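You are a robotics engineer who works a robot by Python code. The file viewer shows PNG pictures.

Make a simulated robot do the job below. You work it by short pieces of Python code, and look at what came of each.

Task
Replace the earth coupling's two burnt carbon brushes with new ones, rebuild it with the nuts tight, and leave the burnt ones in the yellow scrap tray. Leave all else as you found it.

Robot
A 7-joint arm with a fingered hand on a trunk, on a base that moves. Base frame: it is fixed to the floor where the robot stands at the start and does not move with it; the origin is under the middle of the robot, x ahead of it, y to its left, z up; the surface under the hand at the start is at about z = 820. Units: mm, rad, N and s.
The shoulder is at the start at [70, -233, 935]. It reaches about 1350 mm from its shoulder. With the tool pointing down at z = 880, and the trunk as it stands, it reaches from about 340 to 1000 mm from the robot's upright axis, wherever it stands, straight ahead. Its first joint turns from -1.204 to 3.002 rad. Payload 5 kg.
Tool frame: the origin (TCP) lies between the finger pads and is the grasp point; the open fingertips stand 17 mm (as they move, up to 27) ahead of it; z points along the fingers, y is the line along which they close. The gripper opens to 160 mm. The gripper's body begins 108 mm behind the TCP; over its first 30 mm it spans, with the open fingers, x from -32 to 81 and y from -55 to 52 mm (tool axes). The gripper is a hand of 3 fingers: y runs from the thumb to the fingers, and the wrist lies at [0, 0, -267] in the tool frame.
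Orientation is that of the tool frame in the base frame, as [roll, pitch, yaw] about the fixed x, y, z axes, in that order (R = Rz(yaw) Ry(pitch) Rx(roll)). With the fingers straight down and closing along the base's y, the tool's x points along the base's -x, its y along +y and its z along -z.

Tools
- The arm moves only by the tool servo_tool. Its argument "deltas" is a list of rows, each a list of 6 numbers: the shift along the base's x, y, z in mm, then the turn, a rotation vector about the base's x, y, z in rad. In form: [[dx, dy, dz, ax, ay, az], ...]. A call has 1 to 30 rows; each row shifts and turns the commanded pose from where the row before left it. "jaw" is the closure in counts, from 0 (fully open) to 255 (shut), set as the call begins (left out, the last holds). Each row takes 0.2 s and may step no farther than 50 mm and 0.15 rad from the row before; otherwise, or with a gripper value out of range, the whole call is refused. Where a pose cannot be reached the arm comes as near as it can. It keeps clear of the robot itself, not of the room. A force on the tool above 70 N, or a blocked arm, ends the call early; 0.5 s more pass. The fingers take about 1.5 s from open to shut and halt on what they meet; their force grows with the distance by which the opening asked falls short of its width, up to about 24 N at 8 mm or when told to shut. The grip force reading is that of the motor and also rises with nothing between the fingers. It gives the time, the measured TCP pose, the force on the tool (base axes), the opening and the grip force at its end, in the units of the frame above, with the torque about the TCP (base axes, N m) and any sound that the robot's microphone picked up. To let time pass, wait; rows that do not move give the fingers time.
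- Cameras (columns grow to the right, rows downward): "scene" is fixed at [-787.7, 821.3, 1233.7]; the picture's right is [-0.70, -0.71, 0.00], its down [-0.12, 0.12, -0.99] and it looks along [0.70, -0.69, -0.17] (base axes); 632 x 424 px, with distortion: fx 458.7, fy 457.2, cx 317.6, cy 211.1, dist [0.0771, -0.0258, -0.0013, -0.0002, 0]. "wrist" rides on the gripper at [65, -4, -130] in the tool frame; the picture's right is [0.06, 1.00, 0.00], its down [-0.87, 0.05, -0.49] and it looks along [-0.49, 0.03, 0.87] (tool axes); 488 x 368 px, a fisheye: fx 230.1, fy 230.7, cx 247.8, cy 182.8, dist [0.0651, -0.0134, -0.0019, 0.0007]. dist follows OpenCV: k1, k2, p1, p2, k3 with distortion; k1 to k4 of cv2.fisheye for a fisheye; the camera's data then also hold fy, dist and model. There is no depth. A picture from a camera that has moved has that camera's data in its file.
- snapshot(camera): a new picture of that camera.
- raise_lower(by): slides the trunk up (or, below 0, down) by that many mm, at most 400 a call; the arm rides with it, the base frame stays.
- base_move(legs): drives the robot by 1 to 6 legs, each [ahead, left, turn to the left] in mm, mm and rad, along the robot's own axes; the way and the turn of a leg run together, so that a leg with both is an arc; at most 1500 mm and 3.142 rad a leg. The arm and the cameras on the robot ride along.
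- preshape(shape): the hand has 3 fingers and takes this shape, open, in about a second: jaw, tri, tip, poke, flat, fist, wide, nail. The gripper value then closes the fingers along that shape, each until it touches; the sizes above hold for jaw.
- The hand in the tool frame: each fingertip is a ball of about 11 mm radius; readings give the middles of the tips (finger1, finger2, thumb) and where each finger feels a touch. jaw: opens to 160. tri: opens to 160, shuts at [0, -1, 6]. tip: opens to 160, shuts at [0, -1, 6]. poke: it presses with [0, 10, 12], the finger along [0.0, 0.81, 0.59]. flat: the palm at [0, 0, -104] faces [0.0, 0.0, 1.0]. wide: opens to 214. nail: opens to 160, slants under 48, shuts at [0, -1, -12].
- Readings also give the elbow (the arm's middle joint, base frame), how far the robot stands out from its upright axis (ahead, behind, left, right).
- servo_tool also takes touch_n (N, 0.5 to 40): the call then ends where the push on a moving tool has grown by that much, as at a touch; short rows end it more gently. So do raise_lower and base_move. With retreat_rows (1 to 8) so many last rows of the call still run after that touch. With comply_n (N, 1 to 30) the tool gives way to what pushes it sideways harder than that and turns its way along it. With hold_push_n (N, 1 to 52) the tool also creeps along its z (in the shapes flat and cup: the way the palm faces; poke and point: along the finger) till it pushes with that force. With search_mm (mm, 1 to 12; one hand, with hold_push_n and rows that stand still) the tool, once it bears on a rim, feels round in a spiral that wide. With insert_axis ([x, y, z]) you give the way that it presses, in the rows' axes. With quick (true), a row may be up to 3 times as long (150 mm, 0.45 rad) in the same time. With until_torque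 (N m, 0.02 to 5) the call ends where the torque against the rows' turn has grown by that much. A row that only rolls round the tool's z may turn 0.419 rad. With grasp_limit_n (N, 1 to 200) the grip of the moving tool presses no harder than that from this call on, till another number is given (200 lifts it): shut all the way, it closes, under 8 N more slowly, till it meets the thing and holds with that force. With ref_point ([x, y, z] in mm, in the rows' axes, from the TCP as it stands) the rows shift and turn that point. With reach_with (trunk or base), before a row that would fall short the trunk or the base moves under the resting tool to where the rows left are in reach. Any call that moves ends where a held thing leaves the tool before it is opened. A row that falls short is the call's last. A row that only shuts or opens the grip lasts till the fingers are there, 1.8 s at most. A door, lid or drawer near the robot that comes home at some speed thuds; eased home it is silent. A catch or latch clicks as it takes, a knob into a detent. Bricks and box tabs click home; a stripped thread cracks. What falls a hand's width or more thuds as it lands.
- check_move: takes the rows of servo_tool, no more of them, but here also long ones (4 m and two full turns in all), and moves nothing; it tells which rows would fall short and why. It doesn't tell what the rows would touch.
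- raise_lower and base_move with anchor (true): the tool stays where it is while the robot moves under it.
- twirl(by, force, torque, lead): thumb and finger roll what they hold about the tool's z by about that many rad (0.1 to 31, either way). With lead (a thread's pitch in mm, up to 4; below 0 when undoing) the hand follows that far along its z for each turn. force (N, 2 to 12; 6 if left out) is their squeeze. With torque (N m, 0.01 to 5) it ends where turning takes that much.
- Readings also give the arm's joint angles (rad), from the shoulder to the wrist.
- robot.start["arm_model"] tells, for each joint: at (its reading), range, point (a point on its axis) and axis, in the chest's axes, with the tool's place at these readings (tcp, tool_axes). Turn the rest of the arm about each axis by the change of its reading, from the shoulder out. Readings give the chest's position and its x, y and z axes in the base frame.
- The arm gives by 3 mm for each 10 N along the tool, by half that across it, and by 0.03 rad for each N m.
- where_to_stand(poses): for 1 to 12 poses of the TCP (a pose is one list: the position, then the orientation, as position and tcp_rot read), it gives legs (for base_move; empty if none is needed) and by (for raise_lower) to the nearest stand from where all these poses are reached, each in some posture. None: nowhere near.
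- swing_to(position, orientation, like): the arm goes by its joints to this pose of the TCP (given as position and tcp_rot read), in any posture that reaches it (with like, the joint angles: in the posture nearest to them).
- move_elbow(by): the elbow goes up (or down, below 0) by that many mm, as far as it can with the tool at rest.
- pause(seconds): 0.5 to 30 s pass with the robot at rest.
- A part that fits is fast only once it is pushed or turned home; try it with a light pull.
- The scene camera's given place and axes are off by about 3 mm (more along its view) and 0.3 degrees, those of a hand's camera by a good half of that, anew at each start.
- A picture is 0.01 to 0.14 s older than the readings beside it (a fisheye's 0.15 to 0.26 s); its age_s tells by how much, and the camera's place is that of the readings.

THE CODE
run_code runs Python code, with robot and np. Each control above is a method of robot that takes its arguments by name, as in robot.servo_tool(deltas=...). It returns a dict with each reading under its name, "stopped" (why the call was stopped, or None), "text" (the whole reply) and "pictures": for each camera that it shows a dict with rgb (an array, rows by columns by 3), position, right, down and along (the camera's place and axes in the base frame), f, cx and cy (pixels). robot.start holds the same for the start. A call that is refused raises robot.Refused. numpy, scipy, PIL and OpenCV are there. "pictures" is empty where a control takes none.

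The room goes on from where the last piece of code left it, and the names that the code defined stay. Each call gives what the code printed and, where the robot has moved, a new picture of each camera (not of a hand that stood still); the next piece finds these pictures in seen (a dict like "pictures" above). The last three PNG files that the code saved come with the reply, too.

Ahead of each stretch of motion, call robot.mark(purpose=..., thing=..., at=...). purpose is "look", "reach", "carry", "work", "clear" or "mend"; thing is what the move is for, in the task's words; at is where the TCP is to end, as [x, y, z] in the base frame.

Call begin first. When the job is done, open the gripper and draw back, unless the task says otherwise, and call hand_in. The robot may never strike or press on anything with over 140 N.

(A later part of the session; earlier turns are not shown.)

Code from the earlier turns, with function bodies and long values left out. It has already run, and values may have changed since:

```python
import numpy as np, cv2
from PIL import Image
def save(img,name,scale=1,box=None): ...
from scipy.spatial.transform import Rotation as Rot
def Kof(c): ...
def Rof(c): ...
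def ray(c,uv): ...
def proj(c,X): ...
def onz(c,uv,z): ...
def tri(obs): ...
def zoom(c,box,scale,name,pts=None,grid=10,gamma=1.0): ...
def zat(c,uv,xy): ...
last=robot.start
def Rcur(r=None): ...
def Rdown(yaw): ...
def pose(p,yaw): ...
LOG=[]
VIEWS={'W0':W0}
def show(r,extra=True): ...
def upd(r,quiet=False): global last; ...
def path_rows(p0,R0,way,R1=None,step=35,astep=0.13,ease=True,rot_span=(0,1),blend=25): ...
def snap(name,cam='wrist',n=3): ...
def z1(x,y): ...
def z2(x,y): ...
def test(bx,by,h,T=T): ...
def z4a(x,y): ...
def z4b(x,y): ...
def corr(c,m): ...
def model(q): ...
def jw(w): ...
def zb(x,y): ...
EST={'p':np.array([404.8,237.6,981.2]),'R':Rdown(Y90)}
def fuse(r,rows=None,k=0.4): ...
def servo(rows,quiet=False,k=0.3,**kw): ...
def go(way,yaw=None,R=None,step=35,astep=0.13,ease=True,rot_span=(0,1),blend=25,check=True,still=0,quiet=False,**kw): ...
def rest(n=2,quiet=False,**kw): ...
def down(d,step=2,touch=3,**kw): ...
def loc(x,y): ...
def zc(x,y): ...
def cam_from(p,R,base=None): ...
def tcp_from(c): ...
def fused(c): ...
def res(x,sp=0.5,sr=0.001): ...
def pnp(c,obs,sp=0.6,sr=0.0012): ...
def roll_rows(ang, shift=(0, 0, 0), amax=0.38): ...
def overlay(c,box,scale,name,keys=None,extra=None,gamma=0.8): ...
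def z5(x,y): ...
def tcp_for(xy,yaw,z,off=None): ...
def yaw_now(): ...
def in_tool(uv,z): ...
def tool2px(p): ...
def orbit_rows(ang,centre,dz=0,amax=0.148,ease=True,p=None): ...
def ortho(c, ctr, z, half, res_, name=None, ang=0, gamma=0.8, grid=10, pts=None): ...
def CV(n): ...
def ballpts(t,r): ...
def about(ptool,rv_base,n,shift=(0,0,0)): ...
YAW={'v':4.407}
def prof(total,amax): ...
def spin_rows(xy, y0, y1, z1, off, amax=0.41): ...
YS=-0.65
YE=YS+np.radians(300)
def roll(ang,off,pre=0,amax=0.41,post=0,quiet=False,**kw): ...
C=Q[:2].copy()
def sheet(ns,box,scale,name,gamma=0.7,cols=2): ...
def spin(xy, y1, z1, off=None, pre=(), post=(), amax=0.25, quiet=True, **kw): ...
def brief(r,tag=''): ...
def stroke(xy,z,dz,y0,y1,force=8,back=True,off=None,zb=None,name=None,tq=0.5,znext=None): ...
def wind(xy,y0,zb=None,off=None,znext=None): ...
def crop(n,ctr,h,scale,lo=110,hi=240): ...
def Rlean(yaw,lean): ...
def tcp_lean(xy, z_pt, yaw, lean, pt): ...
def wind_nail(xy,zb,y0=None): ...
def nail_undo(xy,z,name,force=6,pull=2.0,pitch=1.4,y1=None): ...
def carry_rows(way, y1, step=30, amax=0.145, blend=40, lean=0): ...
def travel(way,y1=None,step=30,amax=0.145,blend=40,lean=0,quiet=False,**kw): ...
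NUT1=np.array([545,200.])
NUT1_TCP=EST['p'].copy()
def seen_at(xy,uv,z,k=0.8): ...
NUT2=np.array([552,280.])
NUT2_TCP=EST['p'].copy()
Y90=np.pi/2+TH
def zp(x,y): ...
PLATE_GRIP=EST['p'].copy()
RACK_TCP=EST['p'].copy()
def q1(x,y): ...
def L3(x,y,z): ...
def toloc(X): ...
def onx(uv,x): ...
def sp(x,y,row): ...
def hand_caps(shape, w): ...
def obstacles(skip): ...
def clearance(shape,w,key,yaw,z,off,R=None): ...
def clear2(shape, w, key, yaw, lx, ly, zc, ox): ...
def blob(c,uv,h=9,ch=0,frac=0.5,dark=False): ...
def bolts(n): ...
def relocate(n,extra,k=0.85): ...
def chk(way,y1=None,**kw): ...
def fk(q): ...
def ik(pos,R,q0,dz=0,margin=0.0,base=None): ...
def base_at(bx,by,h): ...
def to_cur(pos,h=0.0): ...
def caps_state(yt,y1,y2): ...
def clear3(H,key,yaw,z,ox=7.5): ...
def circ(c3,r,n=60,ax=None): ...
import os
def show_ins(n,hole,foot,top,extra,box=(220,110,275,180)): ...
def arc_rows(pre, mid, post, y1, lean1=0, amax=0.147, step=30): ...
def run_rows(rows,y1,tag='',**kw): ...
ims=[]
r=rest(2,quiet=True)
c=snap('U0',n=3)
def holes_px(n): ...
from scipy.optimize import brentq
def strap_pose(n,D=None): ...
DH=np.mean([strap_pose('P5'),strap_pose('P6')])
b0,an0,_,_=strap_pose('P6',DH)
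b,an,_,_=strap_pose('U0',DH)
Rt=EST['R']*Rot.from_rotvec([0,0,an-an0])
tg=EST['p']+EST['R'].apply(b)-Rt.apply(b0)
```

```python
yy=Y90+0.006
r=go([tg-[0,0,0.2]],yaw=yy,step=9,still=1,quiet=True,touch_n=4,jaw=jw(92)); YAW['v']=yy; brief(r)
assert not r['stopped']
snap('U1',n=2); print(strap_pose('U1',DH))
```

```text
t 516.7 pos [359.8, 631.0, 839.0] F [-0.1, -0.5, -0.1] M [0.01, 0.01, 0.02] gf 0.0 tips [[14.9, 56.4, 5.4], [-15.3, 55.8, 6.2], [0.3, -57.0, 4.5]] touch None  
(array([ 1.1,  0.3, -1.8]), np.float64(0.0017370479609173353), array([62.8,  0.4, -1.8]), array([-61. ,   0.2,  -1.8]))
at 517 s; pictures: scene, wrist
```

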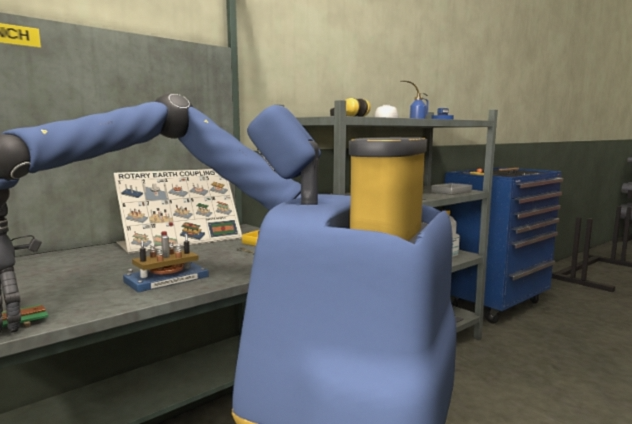

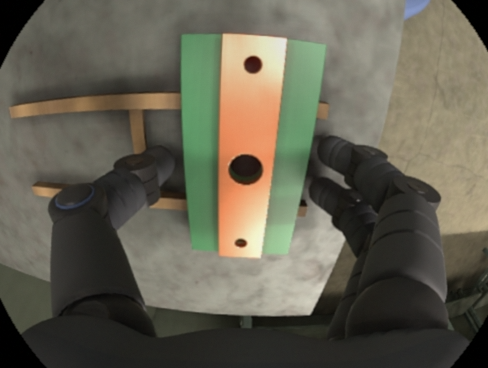

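```python
r=rest(4,quiet=True,jaw=255,grasp_limit_n=200); brief(r)
assert r.get('touch') and all(r['touch']) and r['grip_force']>18
robot.mark(purpose='carry',thing='green top plate with copper strap',at=list(map(float,PLATE_GRIP)))
r=servo([[0,0,2,0,0,0],[0,0,4,0,0,0],[0,0,7,0,0,0],[0,0,9,0,0,0]],True); brief(r)
snap('U2',n=2); print(strap_pose('U2',DH)); sheet(['P5','U2'],(170,20,340,270),4,'s.png',gamma=1)
```

```text
t 518.5 pos [359.8, 631.1, 838.9] F [-0.6, 0.1, 0.5] M [-0.01, 0.02, 0.01] gf 24.1 tips [[15.3, 46.9, 5.8], [-14.8, 46.9, 6.0], [0.2, -48.8, 5.2]] touch [[15.5, 39.0, 5.7], [-15.3, 39.6, 5.7], [-0.1, -41.3, 5.6]]  
 t 519.7 pos [358.7, 630.5, 860.7] F [-0.4, 0.1, -3.0] M [0.0, -0.01, 0.04] gf 24.0 tips [[15.3, 46.9, 5.8], [-14.8, 46.9, 6.0], [0.2, -48.8, 5.2]] touch [[15.5, 39.5, 5.7], [-14.8, 39.0, 5.9], [0.9, -40.3, 5.4]]  
(array([ 0.8, -0.7, -2.9]), np.float64(0.0016786507506389196), array([62.3, -0.6, -2.9]), array([-61.5,  -0.8,  -2.9]))
at 520 s; pictures: scene, wrist, s.png
```

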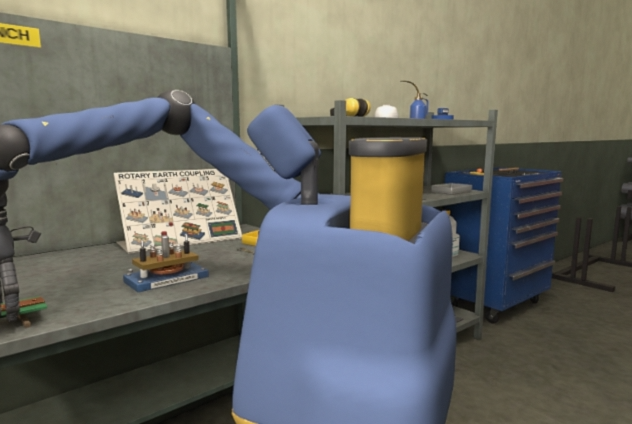

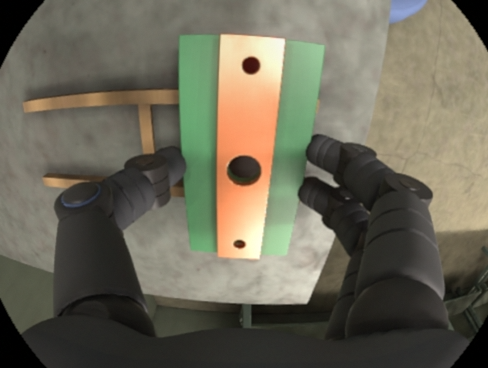

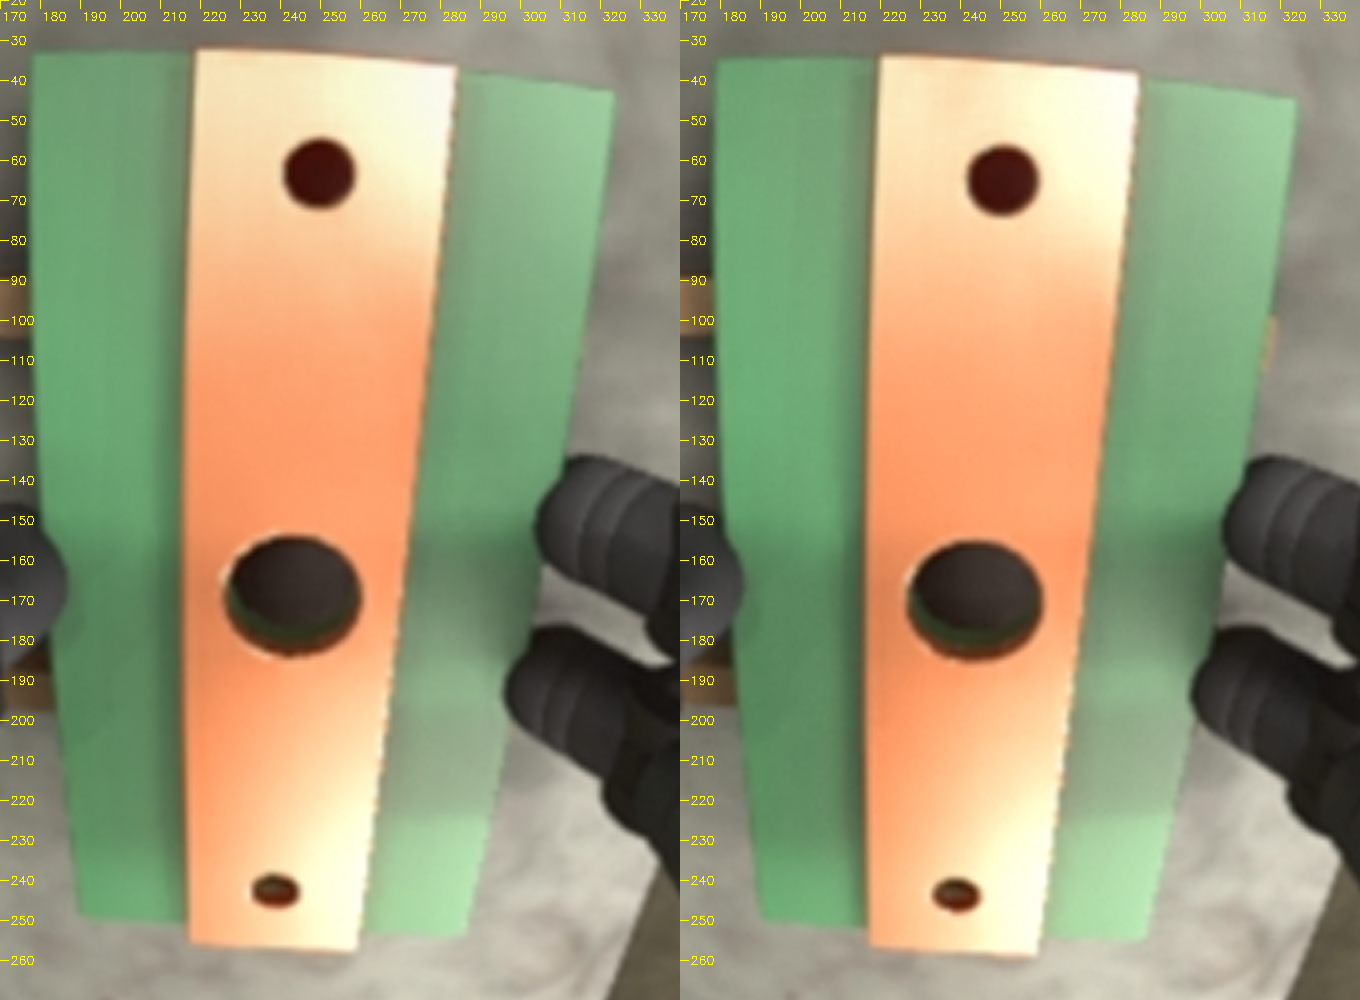

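```python
yy=Y90+0.0015
HOFF=np.array([0.6,-0.7,0])
tg=tcp_for(C,yy,966,HOFF); p0=EST['p'].copy(); print(tg)
r=travel([p0+[0,-10,55],[385,420,985],np.r_[tg[:2]+[0,20],985],np.r_[tg[:2],978],tg],yy,step=21,blend=25)
r=rest(2,quiet=True); brief(r)
snap('U3',n=4); sheet(['P3','P4','U3'],(190,15,310,275),4,'s.png',gamma=0.9,cols=3); print(EST['p'],VIEWS['P3']['tcp'],last['tcp_rot'])
```

```text
[402.7 240.7 966. ]
travel t 525.6 pos [402.6, 239.2, 967.8] F [-0.4, 0.2, -3.6] M [-0.04, 0.0, -0.01] gf 24.3 tips [[15.3, 46.9, 5.8], [-14.8, 46.9, 6.0], [0.2, -48.8, 5.2]] touch [[15.1, 39.4, 6.2], [-16.0, 39.3, 6.0], [0.5, -41.2, 4.3]]  
 t 526.1 pos [402.5, 239.2, 968.2] F [0.4, -0.1, -3.5] M [-0.02, -0.01, 0.0] gf 23.6 tips [[15.3, 46.9, 5.8], [-14.8, 46.9, 6.0], [0.2, -48.8, 5.2]] touch [[14.5, 39.2, 5.8], [-15.2, 39.4, 5.3], [0.4, -40.3, 5.0]]  
[402.6 239.8 967.2] [402.2 241.3 945.8] [-3.141, 0.002, -1.637]
at 526 s; pictures: scene, wrist, s.png
```

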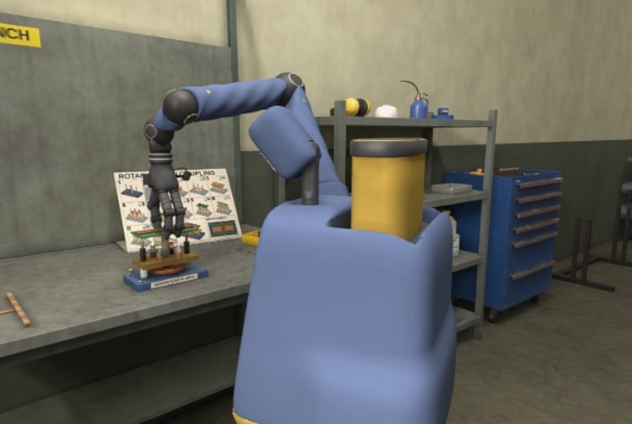

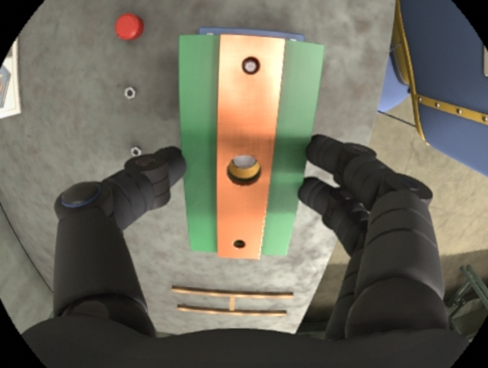

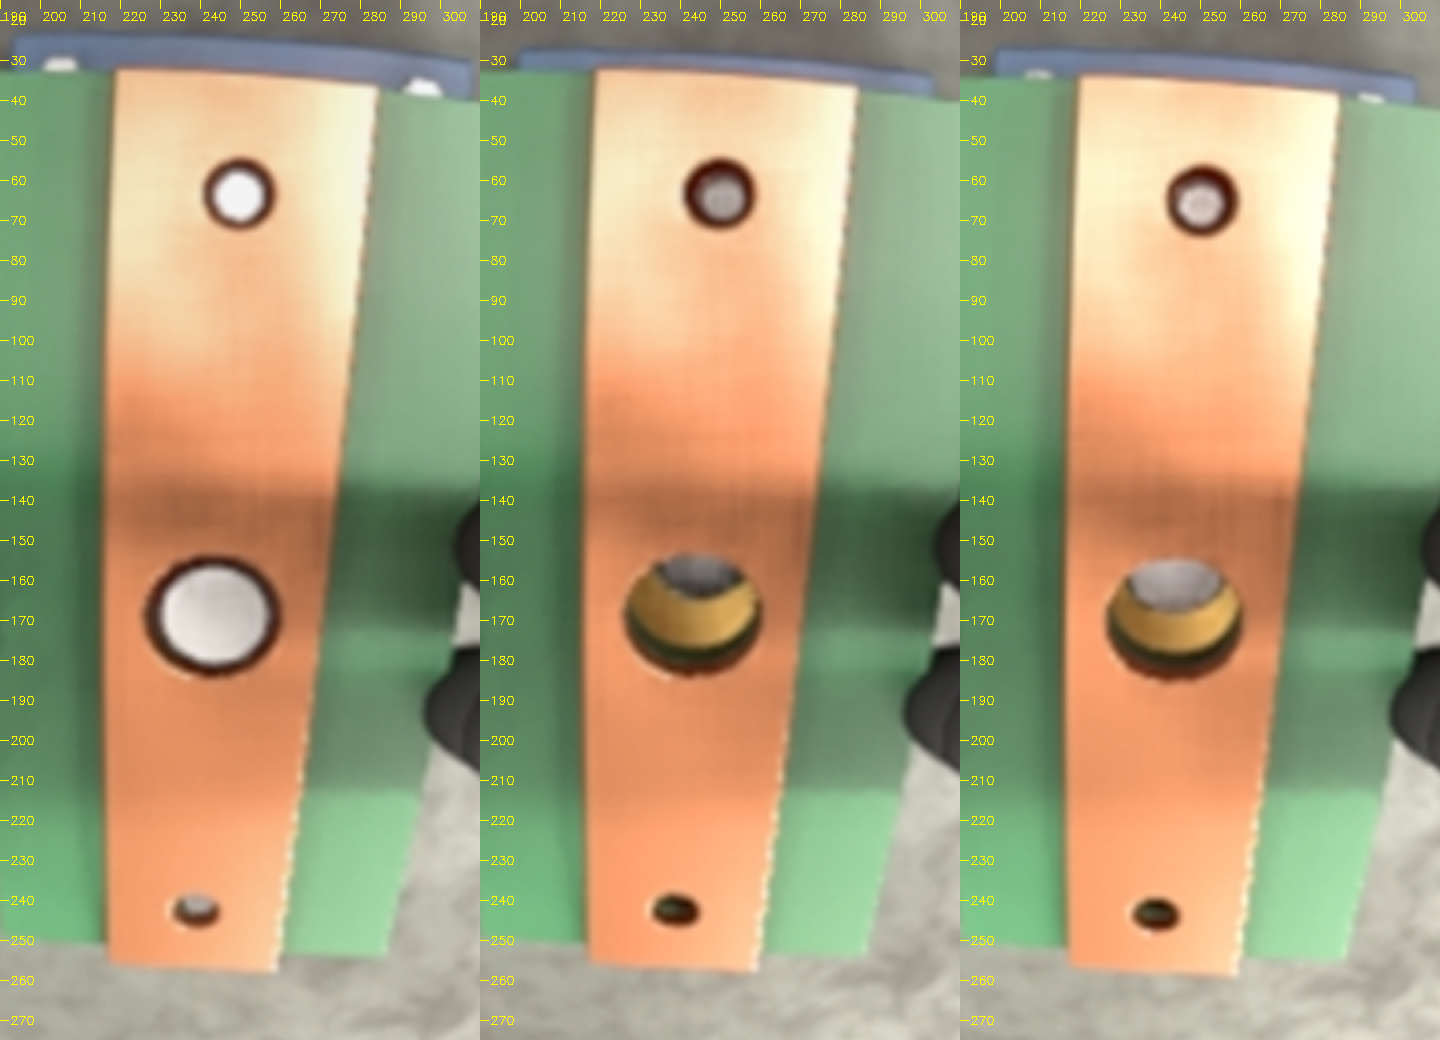

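```python
b,an,a,c_=strap_pose('U2',DH)
for z in (20.2,):
    st=in_tool((250.0,65.6),z); sp=in_tool((244.0,168.3),z-1.5)+[9,0,0]
    print('stud',st.round(2).tolist(),'hole',a.round(2).tolist(),'spindle',sp.round(2).tolist(),'hole',b.round(2).tolist())
st4=in_tool((250.6,64.0),24.1); sp4=in_tool((245.0,164.7),22.6)+[9,0,0]; print('P4',st4.round(2).tolist(),sp4.round(2).tolist())
sheet(['P4','U3'],(222,45,272,95),12,'s1.png',gamma=0.9); sheet(['P4','U3'],(220,145,270,195),12,'s2.png',gamma=0.9)
Image.fromarray(np.vstack([np.array(Image.open('s1.png')),np.array(Image.open('s2.png'))])).save('s.png'); os.remove('s1.png'); os.remove('s2.png')
```

```text
stud [61.74, -0.61, 20.2] hole [62.34, -0.59, -2.86] spindle [0.6, -0.25, 18.7] hole [0.84, -0.69, -2.86]
P4 [62.73, -0.26, 24.1] [1.67, 0.36, 22.6]
at 526 s; pictures: s.png
```

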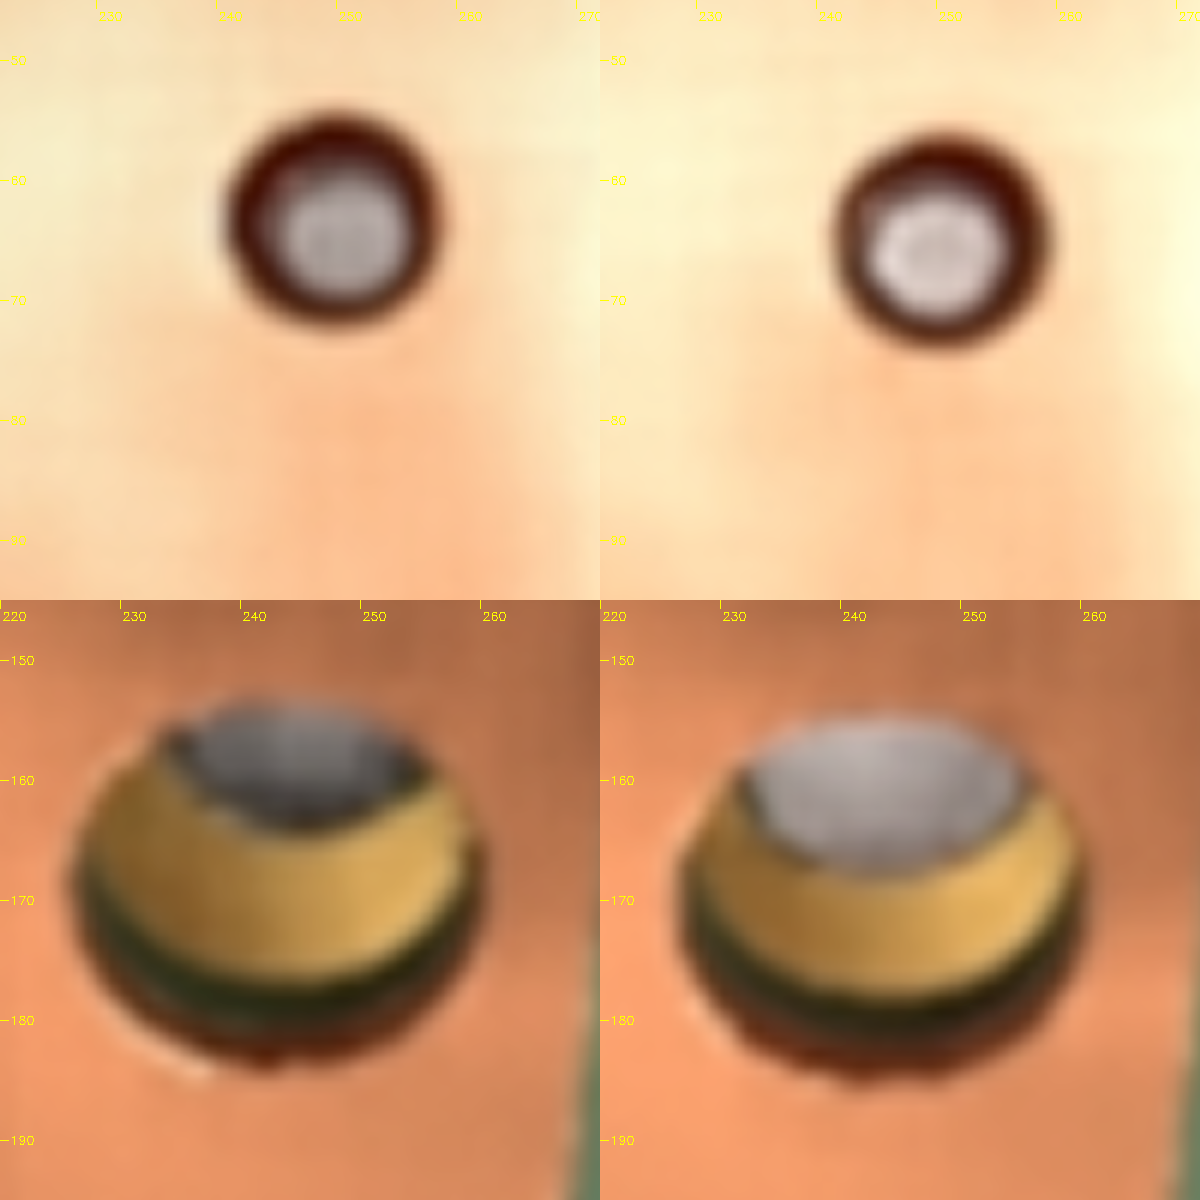

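```python
d=EST['R'].apply([-0.6,0.0,0])
rows=[[d[0],d[1],-3,0,0,0],[0,0,-3,0,0,0]]+[[0,0,-2,0,0,0]]*6+[[0]*6]*2
r=servo(rows,True,touch_n=3); brief(r); print(r.get('mean force'))
snap('U4',n=3); sheet(['P3','U4'],(190,15,310,275),4,'s.png',gamma=0.9); print(EST['p'])
```

```text
t 528.3 pos [401.7, 240.3, 949.3] F [0.6, -0.8, -1.9] M [0.0, 0.0, -0.02] gf 24.0 tips [[15.3, 46.9, 5.8], [-14.8, 46.9, 6.0], [0.2, -48.8, 5.2]] touch [[14.8, 39.0, 5.7], [-14.5, 38.4, 6.3], [0.1, -41.7, 4.8]]  
[-0.49, -0.09, -3.25]
[402.4 240.4 949.2]
at 528 s; pictures: scene, wrist, s.png
```

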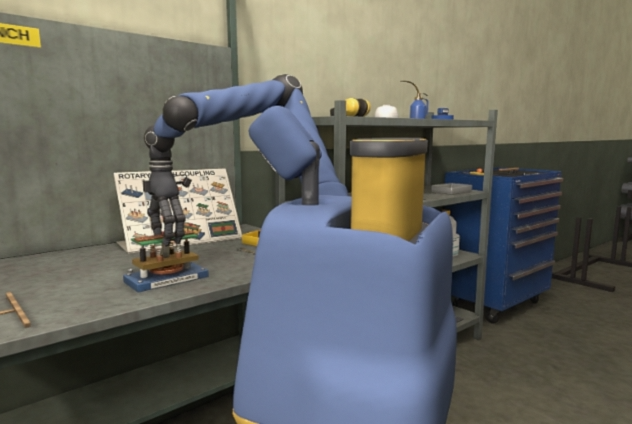

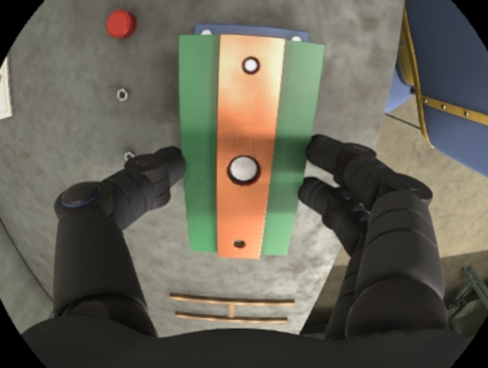

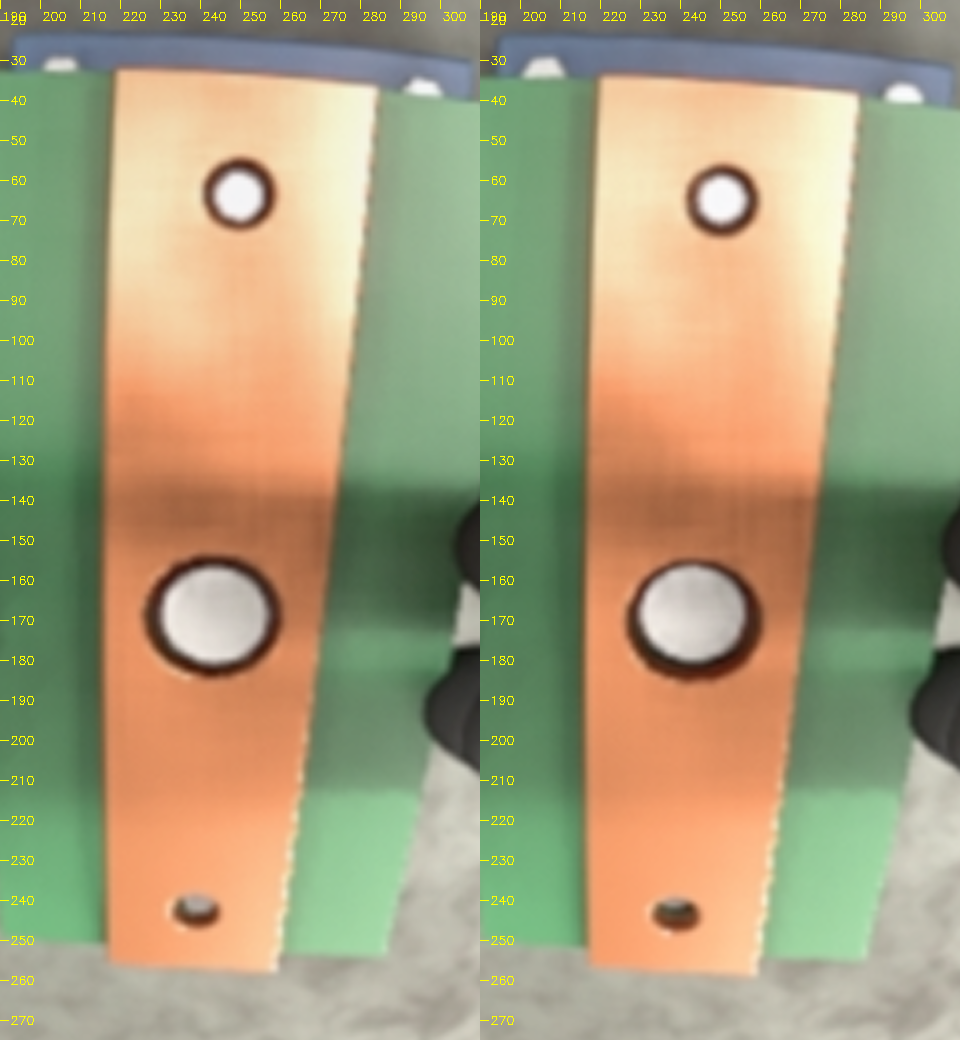

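```python
rows=[[0,0,-3.2,0,0,0]]*4+[[0,0,-1.3,0,0,0]]*7
r=servo(rows,True,touch_n=4.0); brief(r)
r=rest(2,quiet=True); print(r.get('mean force'))
snap('U5',n=3); sheet(['P2','U5'],(190,15,310,275),4,'s.png',gamma=0.9); print(EST['p'])
```

```text
t 530.9 pos [401.6, 239.3, 931.9] F [0.3, 1.1, -2.3] M [-0.03, 0.01, 0.0] gf 23.8 tips [[15.3, 46.9, 5.8], [-14.8, 46.9, 6.0], [0.2, -48.8, 5.2]] touch [[15.5, 39.0, 5.9], [-14.7, 39.2, 6.0], [0.1, -40.5, 5.7]] stopped in row 10: the force on the tool changed by as much as was asked; the commanded pose now lies on the row's line, as far along as the tool got 
[0.43, 0.12, -1.97]
[401.6 239.3 931.9]
at 531 s; pictures: scene, wrist, s.png
```

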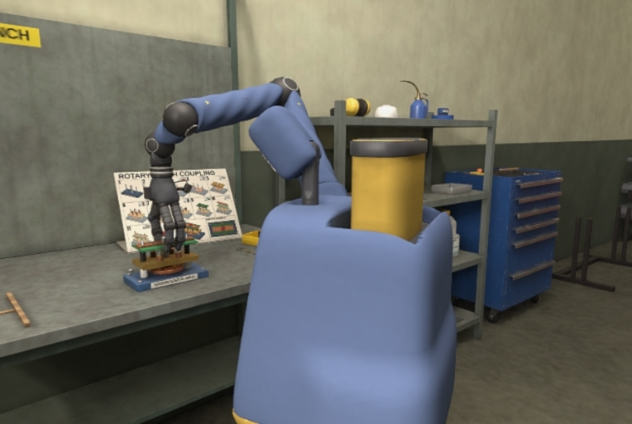

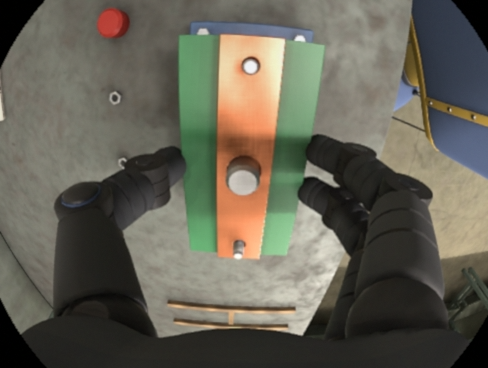

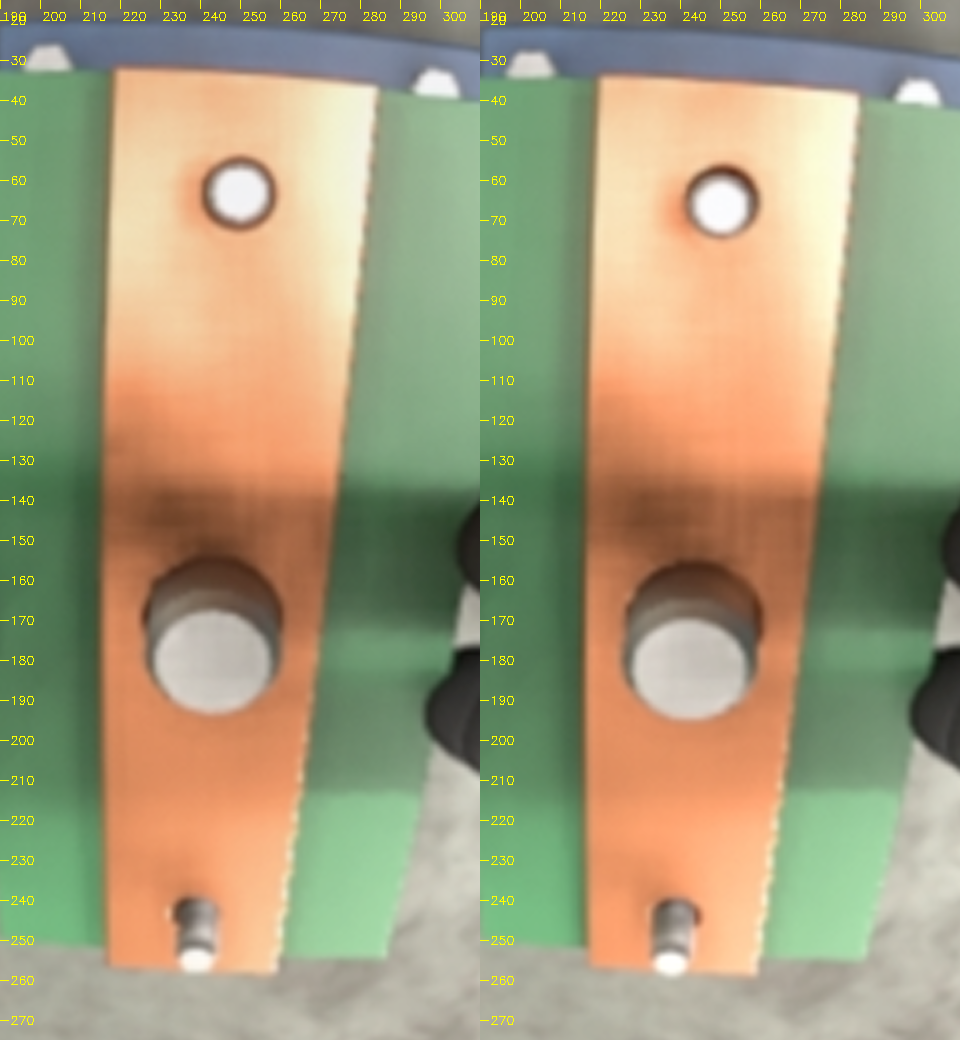

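```python
robot.mark(purpose='clear',thing='green top plate with copper strap',at=[470.,220.,985.])
r=rest(3,quiet=True,jaw=jw(95)); brief(r)
snap('U6',n=3); sheet(['P1','U6'],(170,15,330,275),4,'s.png',gamma=0.9)
for L in LOG:
    if 'fingertips' in L and L.get('shape')=='nail' and L.get('time_s',0)>232: print(L['time_s'],L['position'],round((L['tcp_rot'][2]+np.pi),2),'F',L['contact_force'],'M',L['moment'][2],'gf',L['grip_force'],'w',L['width'],L['fingertips'],L.get('touch'),(L.get('stopped') or '')[:30])
print(YS,YE,NUT1,NUT2,NUT1_TCP,NUT2_TCP)
```

```text
t 532.9 pos [401.3, 239.7, 931.8] F [-1.1, 0.5, 0.3] M [0.0, -0.02, 0.02] gf 0.1 tips [[14.0, 58.3, 6.2], [-14.1, 58.1, 5.4], [0.3, -58.6, 4.6]] touch None  
235.4 [415.5, 300.9, 952.6] 6.21 F [0.5, -0.6, -0.5] M 0.01 gf 0.0 w 19.6 [[15.1, 22.1, -11.0], [-14.8, 20.4, -12.7], [-0.3, -22.9, -12.8]] None 
236.7 [415.4, 301.2, 936.3] 6.2 F [0.6, 2.6, 2.2] M -0.02 gf 0.1 w 18.8 [[14.9, 19.6, -11.6], [-14.8, 20.4, -12.7], [0.9, -20.3, -14.1]] [None, None, [3.1, -54.8, -13.7]] 
238.0 [414.9, 302.3, 934.1] 6.21 F [0.8, 5.2, 3.4] M 0.01 gf 0.0 w 18.8 [[14.9, 19.6, -11.6], [-14.8, 20.4, -12.7], [0.0, -20.9, -13.4]] [None, None, [2.8, -55.1, -13.6]] 
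240.0 [415.3, 301.2, 934.1] 6.2 F [-2.7, -1.1, 3.1] M 0.03 gf 12.3 w 2.6 [[14.9, 14.6, -10.5], [-15.0, 6.2, -13.9], [-0.3, -14.2, -13.7]] [[9.4, 6.9, -1.4], None, [6.6, -5.7, -1.9]] 
241.9 [415.6, 302.7, 932.2] 0.44 F [-0.9, 0.4, 0.7] M -0.05 gf 12.4 w 2.1 [[14.9, 14.6, -10.5], [-15.0, 6.2, -13.9], [-0.3, -14.2, -13.7]] [[10.1, 6.9, -1.5], None, [4.0, -5.5, -1.7]] 
248.3 [406.0, 295.7, 934.4] 4.45 F [-2.9, -1.0, 0.4] M -0.02 gf 12.4 w 0.8 [[14.9, 14.6, -10.5], [-14.2, 5.0, -13.8], [0.4, -14.5, -12.9]] [[9.3, 7.1, -1.6], None, [6.1, -6.6, -2.8]] 
249.6 [406.5, 295.9, 934.3] 4.44 F [0.1, 0.4, -0.2] M -0.05 gf 0.1 w 19.0 [[15.1, 20.4, -12.3], [-14.5, 20.1, -12.0], [0.3, -21.8, -12.8]] None 
250.3 [405.6, 292.6, 939.5] 4.45 F [0.3, -1.0, 0.2] M 0.04 gf 0.1 w 18.8 [[15.1, 20.4, -12.3], [-14.5, 20.1, -12.0], [0.3, -21.8, -12.8]] None 
255.7 [412.4, 296.9, 940.7] 5.49 F [0.7, 0.0, 0.2] M -0.02 gf 0.0 w 18.8 [[15.1, 20.4, -12.3], [-14.5, 20.1, -12.0], [0.3, -21.8, -12.8]] None 
256.6 [412.7, 296.4, 931.8] 5.5 F [-0.4, -0.1, 0.1] M 0.03 gf 0.0 w 18.8 [[15.1, 20.4, -12.3], [-14.5, 20.1, -12.0], [0.3, -21.8, -12.8]] None 
257.9 [414.0, 296.9, 933.0] 5.5 F [0.8, 0.2, 2.2] M 0.01 gf 5.6 w 3.3 [[14.9, 12.7, -10.7], [-14.9, 8.6, -12.9], [0.0, -15.0, -12.5]] [[10.0, 5.4, -3.1], None, [6.4, -6.7, -1.8]] 
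263.4 [405.2, 294.7, 936.2] 4.45 F [-2.0, -0.2, 0.5] M 0.04 gf 6.9 w 0.9 [[15.1, 14.1, -11.2], [-16.1, 6.5, -12.8], [0.5, -14.2, -12.2]] [[9.7, 7.5, -1.4], None, [6.4, -6.0, -1.2]] 
264.6 [405.6, 294.5, 935.7] 4.45 F [-0.1, 0.3, 0.0] M -0.01 gf 0.1 w 18.4 [[14.5, 20.7, -11.1], [-14.7, 19.9, -12.4], [0.4, -21.7, -13.5]] None 
265.2 [404.8, 293.7, 940.7] 4.45 F [0.0, -0.6, 0.1] M 0.02 gf 0.1 w 19.0 [[14.5, 20.7, -11.1], [-14.7, 19.9, -12.4], [0.4, -21.7, -13.5]] None 
270.5 [414.4, 297.1, 941.3] 5.49 F [0.4, -0.7, 0.4] M 0.01 gf 0.0 w 19.1 [[14.5, 20.7, -11.1], [-14.7, 19.9, -12.4], [0.4, -21.7, -13.5]] None 
271.3 [413.2, 295.8, 935.3] 5.5 F [-0.9, -0.7, 0.2] M -0.01 gf 0.1 w 19.1 [[14.5, 20.7, -11.1], [-14.7, 19.9, -12.4], [0.4, -21.7, -13.5]] None 
272.6 [413.3, 296.0, 935.6] 5.5 F [1.2, 0.0, 0.4] M -0.01 gf 7.1 w 2.8 [[14.7, 13.9, -11.7], [-15.0, 8.8, -12.7], [0.0, -13.7, -12.2]] [[9.9, 7.3, -1.7], None, [7.0, -5.8, -1.7]] 
278.0 [404.8, 294.9, 935.7] 4.45 F [1.4, -2.3, -0.9] M -0.03 gf 6.8 w 1.9 [[14.7, 13.9, -11.7], [-14.9, 8.2, -12.6], [0.0, -13.7, -12.2]] [[9.5, 6.7, -1.5], None, [5.3, -6.2, -2.1]] 
279.2 [404.8, 295.2, 935.6] 4.45 F [1.2, -0.2, 0.1] M 0.02 gf 0.1 w 18.9 [[14.4, 21.3, -10.8], [-14.3, 20.2, -11.7], [-0.4, -22.5, -13.2]] None 
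279.8 [405.2, 294.8, 939.9] 4.45 F [-0.4, -0.2, -0.6] M 0.0 gf 0.1 w 18.6 [[14.4, 21.3, -10.8], [-14.3, 20.2, -11.7], [-0.4, -22.5, -13.2]] None 
285.2 [412.8, 296.9, 940.7] 5.49 F [0.7, 0.4, 0.4] M 0.0 gf 0.2 w 18.6 [[14.4, 21.3, -10.8], [-14.5, 21.4, -12.2], [-0.4, -22.5, -13.2]] None 
286.0 [413.6, 296.1, 935.3] 5.49 F [-0.7, 0.8, 0.0] M 0.0 gf 0.0 w 18.6 [[14.4, 21.3, -10.8], [-14.5, 21.4, -12.2], [-0.4, -22.5, -13.2]] None 
287.5 [413.9, 296.2, 935.4] 5.49 F [-1.0, -1.3, 1.1] M 0.02 gf 7.5 w 3.0 [[14.9, 12.3, -11.1], [-15.0, 7.6, -13.9], [-0.7, -15.2, -12.9]] [[8.9, 4.7, -0.5], None, [7.2, -6.1, -1.8]] 
292.9 [406.9, 295.7, 938.4] 4.45 F [1.7, -2.0, 0.1] M -0.05 gf 6.6 w 1.4 [[14.9, 12.3, -11.1], [-15.1, 7.3, -13.6], [-0.7, -15.2, -12.9]] [[8.7, 5.2, -0.9], None, [6.9, -7.0, -1.4]] 
294.1 [406.8, 295.9, 938.3] 4.45 F [-0.8, 0.9, 0.2] M -0.01 gf 0.0 w 19.4 [[15.4, 21.0, -10.7], [-15.3, 19.5, -12.5], [0.0, -22.1, -13.5]] None 
294.7 [406.0, 293.9, 941.1] 4.45 F [1.0, -0.1, -0.5] M -0.04 gf 0.0 w 19.4 [[15.4, 21.0, -10.7], [-15.3, 19.5, -12.5], [0.0, -22.1, -13.5]] None 
300.2 [414.0, 297.8, 940.8] 5.5 F [0.0, -0.4, 0.5] M -0.01 gf 0.0 w 19.4 [[15.4, 21.0, -10.7], [-15.3, 19.5, -12.5], [0.0, -22.1, -13.5]] None 
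300.8 [413.5, 296.1, 938.8] 5.5 F [-0.3, 0.7, -0.5] M -0.01 gf 0.0 w 19.4 [[15.4, 21.0, -10.7], [-15.3, 19.5, -12.5], [0.0, -22.1, -13.5]] None 
302.2 [413.6, 296.3, 938.8] 5.5 F [0.9, 0.9, 0.2] M -0.04 gf 5.8 w 3.1 [[15.8, 13.1, -11.3], [-14.6, 8.8, -12.4], [-0.2, -14.4, -12.3]] [[9.2, 5.8, -1.0], None, [7.5, -6.3, -2.6]] 
308.0 [407.9, 294.9, 940.3] 4.75 F [0.3, -2.2, 1.0] M 0.0 gf 5.8 w 1.5 [[15.0, 14.4, -10.6], [-14.9, 7.7, -13.4], [-0.3, -13.7, -13.2]] [[9.3, 7.2, 0.5], None, [6.7, -7.1, -2.6]] 
309.0 [407.6, 293.8, 943.1] 4.75 F [0.6, -0.1, -0.2] M -0.01 gf 5.9 w 2.4 [[15.2, 13.3, -11.3], [-14.9, 7.7, -13.4], [0.6, -15.5, -13.4]] [[10.2, 5.6, -0.5], None, [7.0, -7.3, -1.3]] 
310.0 [407.2, 295.1, 954.2] 4.75 F [-0.1, 0.5, 0.1] M -0.01 gf 5.9 w 2.5 [[15.2, 13.3, -11.3], [-14.9, 7.7, -13.4], [0.6, -15.5, -13.4]] [[9.2, 6.6, -1.9], None, [7.4, -6.8, -3.0]] 
314.6 [546.6, 285.4, 827.4] 2.2 F [-0.2, -0.5, 0.2] M 0.02 gf 5.5 w 2.5 [[15.2, 13.3, -11.3], [-14.9, 7.7, -13.4], [0.6, -15.5, -13.4]] [[10.0, 4.9, -2.0], None, [6.9, -6.9, -3.0]] 
316.6 [546.0, 285.9, 822.5] 2.2 F [0.2, -0.8, 0.4] M 0.0 gf 6.2 w 2.3 [[15.5, 14.2, -10.8], [-14.9, 7.7, -13.4], [0.3, -13.5, -11.9]] [[8.5, 6.7, -1.5], None, [6.5, -5.4, -1.8]] stopped in row 8: the force on
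317.9 [546.0, 286.2, 823.2] 2.2 F [0.2, 0.1, -0.6] M -0.01 gf 0.1 w 21.4 [[14.7, 21.4, -12.0], [-14.9, 21.2, -11.9], [0.0, -23.4, -12.1]] None 
321.0 [404.1, 238.7, 988.1] 1.5 F [-0.7, -0.1, -0.1] M -0.02 gf 0.0 w 21.3 [[14.7, 21.4, -12.0], [-14.9, 21.2, -11.9], [0.0, -23.4, -12.1]] None 
-0.65 4.5859877559829885 [545. 200.] [552. 280.] [540.  206.3 821.3] [546.  285.9 822.5]
at 533 s; pictures: scene, wrist, s.png
```

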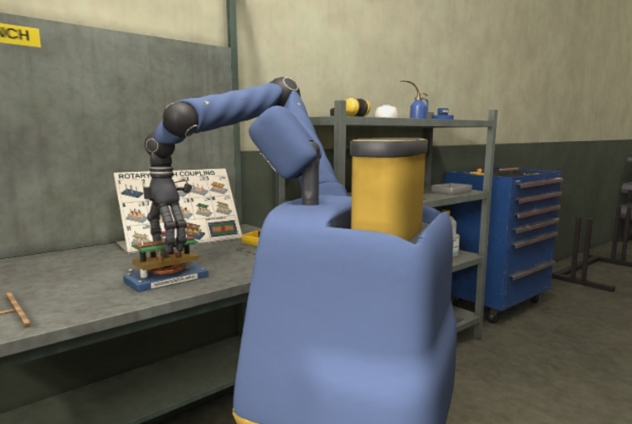

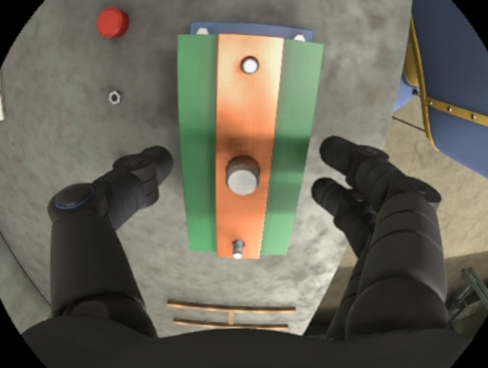

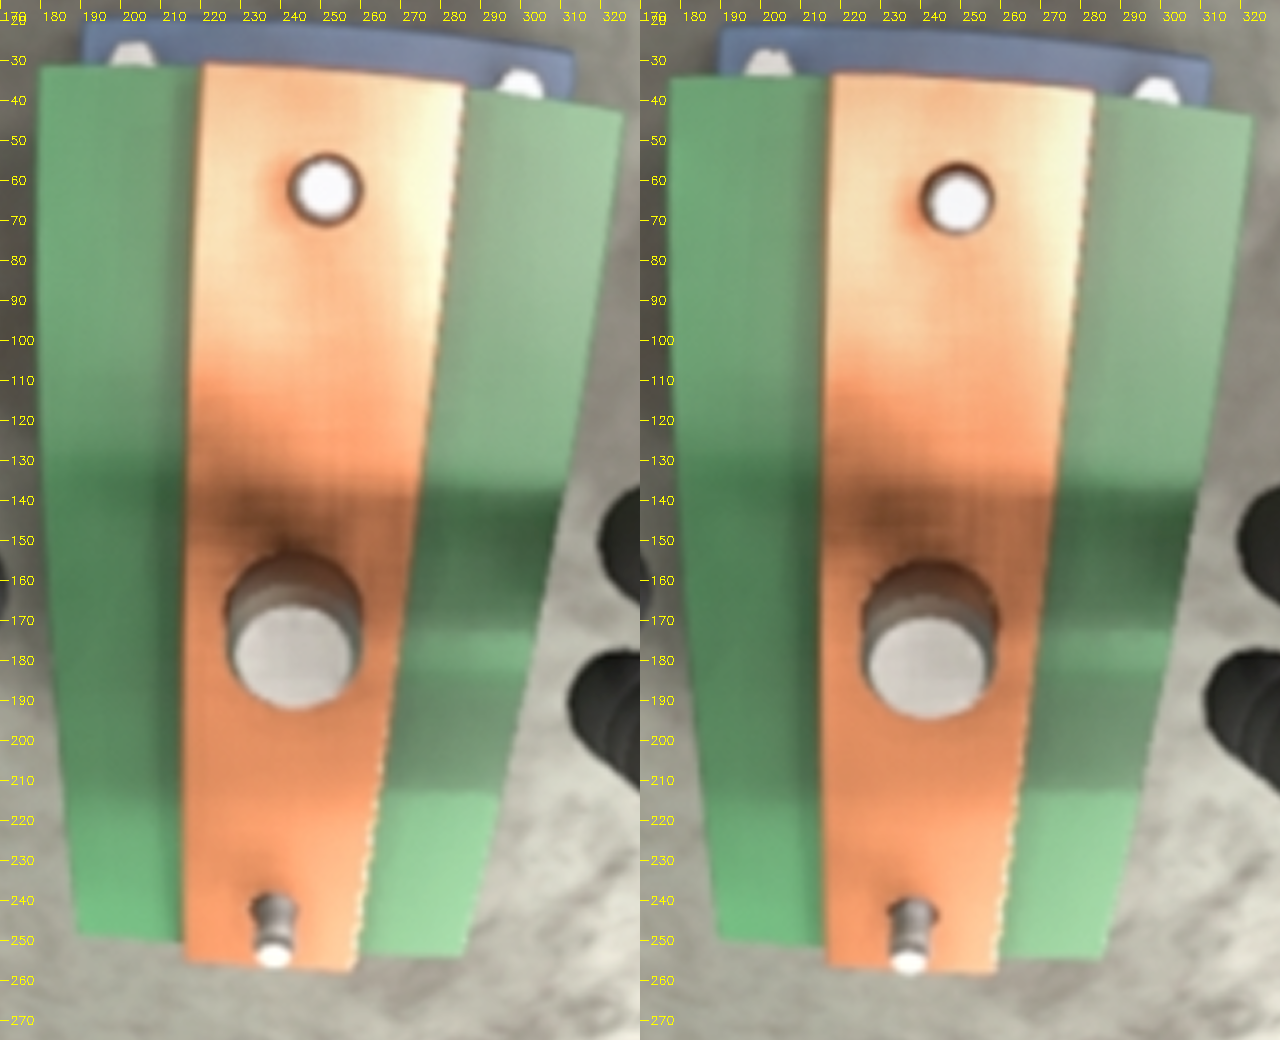

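```python
ns=['G1','G2','G3','H0b','H1b','H2b','H3','H4a','H4b','H4c','F4','F5']
ims=[]
for n in ns:
    zoom(VIEWS[n],(210,125,280,200),5.5,'/tmp/t.bmp',gamma=0.8); im=np.array(Image.open('/tmp/t.bmp')).copy()
    cv2.putText(im,n+' z%.1f'%VIEWS[n]['tcp'][2],(120,400),0,0.6,(0,255,0),1); ims.append(im)
Image.fromarray(np.vstack([np.hstack(ims[i:i+4]) for i in (0,4,8)])).save('hs.png')
# which stored views see the board's step 11 largest
P11=np.array([775,150,870.])
best=[]
for n,c in VIEWS.items():
    if c.get('model')!='fisheye': continue
    uv=proj(c,P11)[0]; d=np.linalg.norm(c['position']-P11)
    if 20<uv[0]<470 and 10<uv[1]<330 and np.hypot(uv[0]-248,uv[1]-183)<250: best.append((round(d),n,uv.round().tolist()))
print(sorted(best)[:12])
```

```text
[(334, 'M16', [403.0, 296.0]), (334, 'M17', [403.0, 296.0]), (341, 'M15', [398.0, 282.0]), (405, 'N11', [46.0, 317.0]), (405, 'N12', [46.0, 317.0]), (412, 'N10', [54.0, 304.0]), (426, 'W0', [207.0, 165.0]), (447, 'D7', [43.0, 260.0]), (447, 'D8', [42.0, 261.0]), (447, 'D9', [43.0, 261.0]), (453, 'C2', [42.0, 250.0]), (453, 'D6', [51.0, 251.0])]
at 533 s; pictures: hs.png
```

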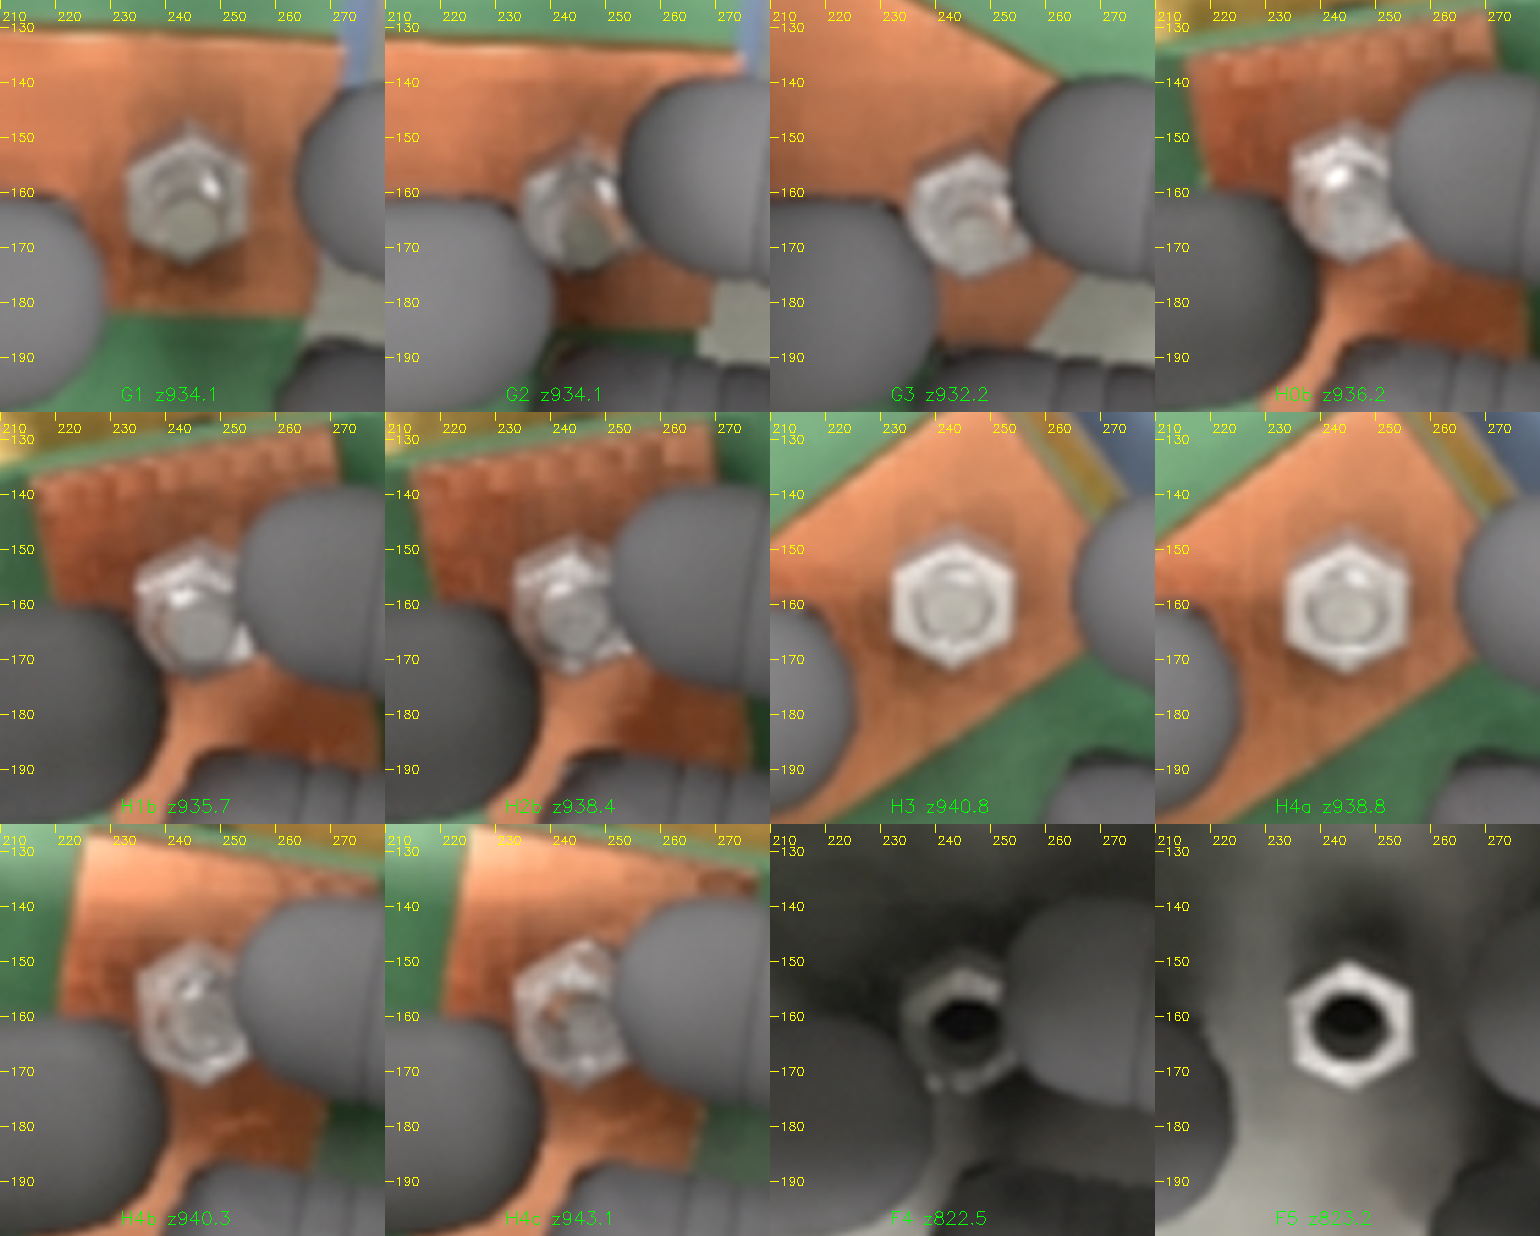

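```python
zoom(VIEWS['W0'],(150,60,400,230),6,'w0.png',gamma=1.2,grid=0)
s=VIEWS['SC10']; zoom(s,(105,160,250,260),10,'sb.png',gamma=1.4,grid=0)
print([ (n,np.round(c['tcp']).tolist()) for n,c in VIEWS.items() if n[0] in 'AB'])
```

```text
[('A1', [487.0, 236.0, 1051.0]), ('A2', [407.0, 245.0, 1012.0]), ('A3', [406.0, 242.0, 1010.0]), ('A4', [401.0, 238.0, 985.0]), ('B1', [406.0, 239.0, 952.0]), ('B2', [406.0, 237.0, 951.0]), ('B3', [404.0, 237.0, 981.0]), ('B4', [536.0, 121.0, 838.0]), ('B5', [536.0, 121.0, 838.0]), ('B6', [430.0, 164.0, 991.0])]
at 533 s; pictures: w0.png, sb.png
```

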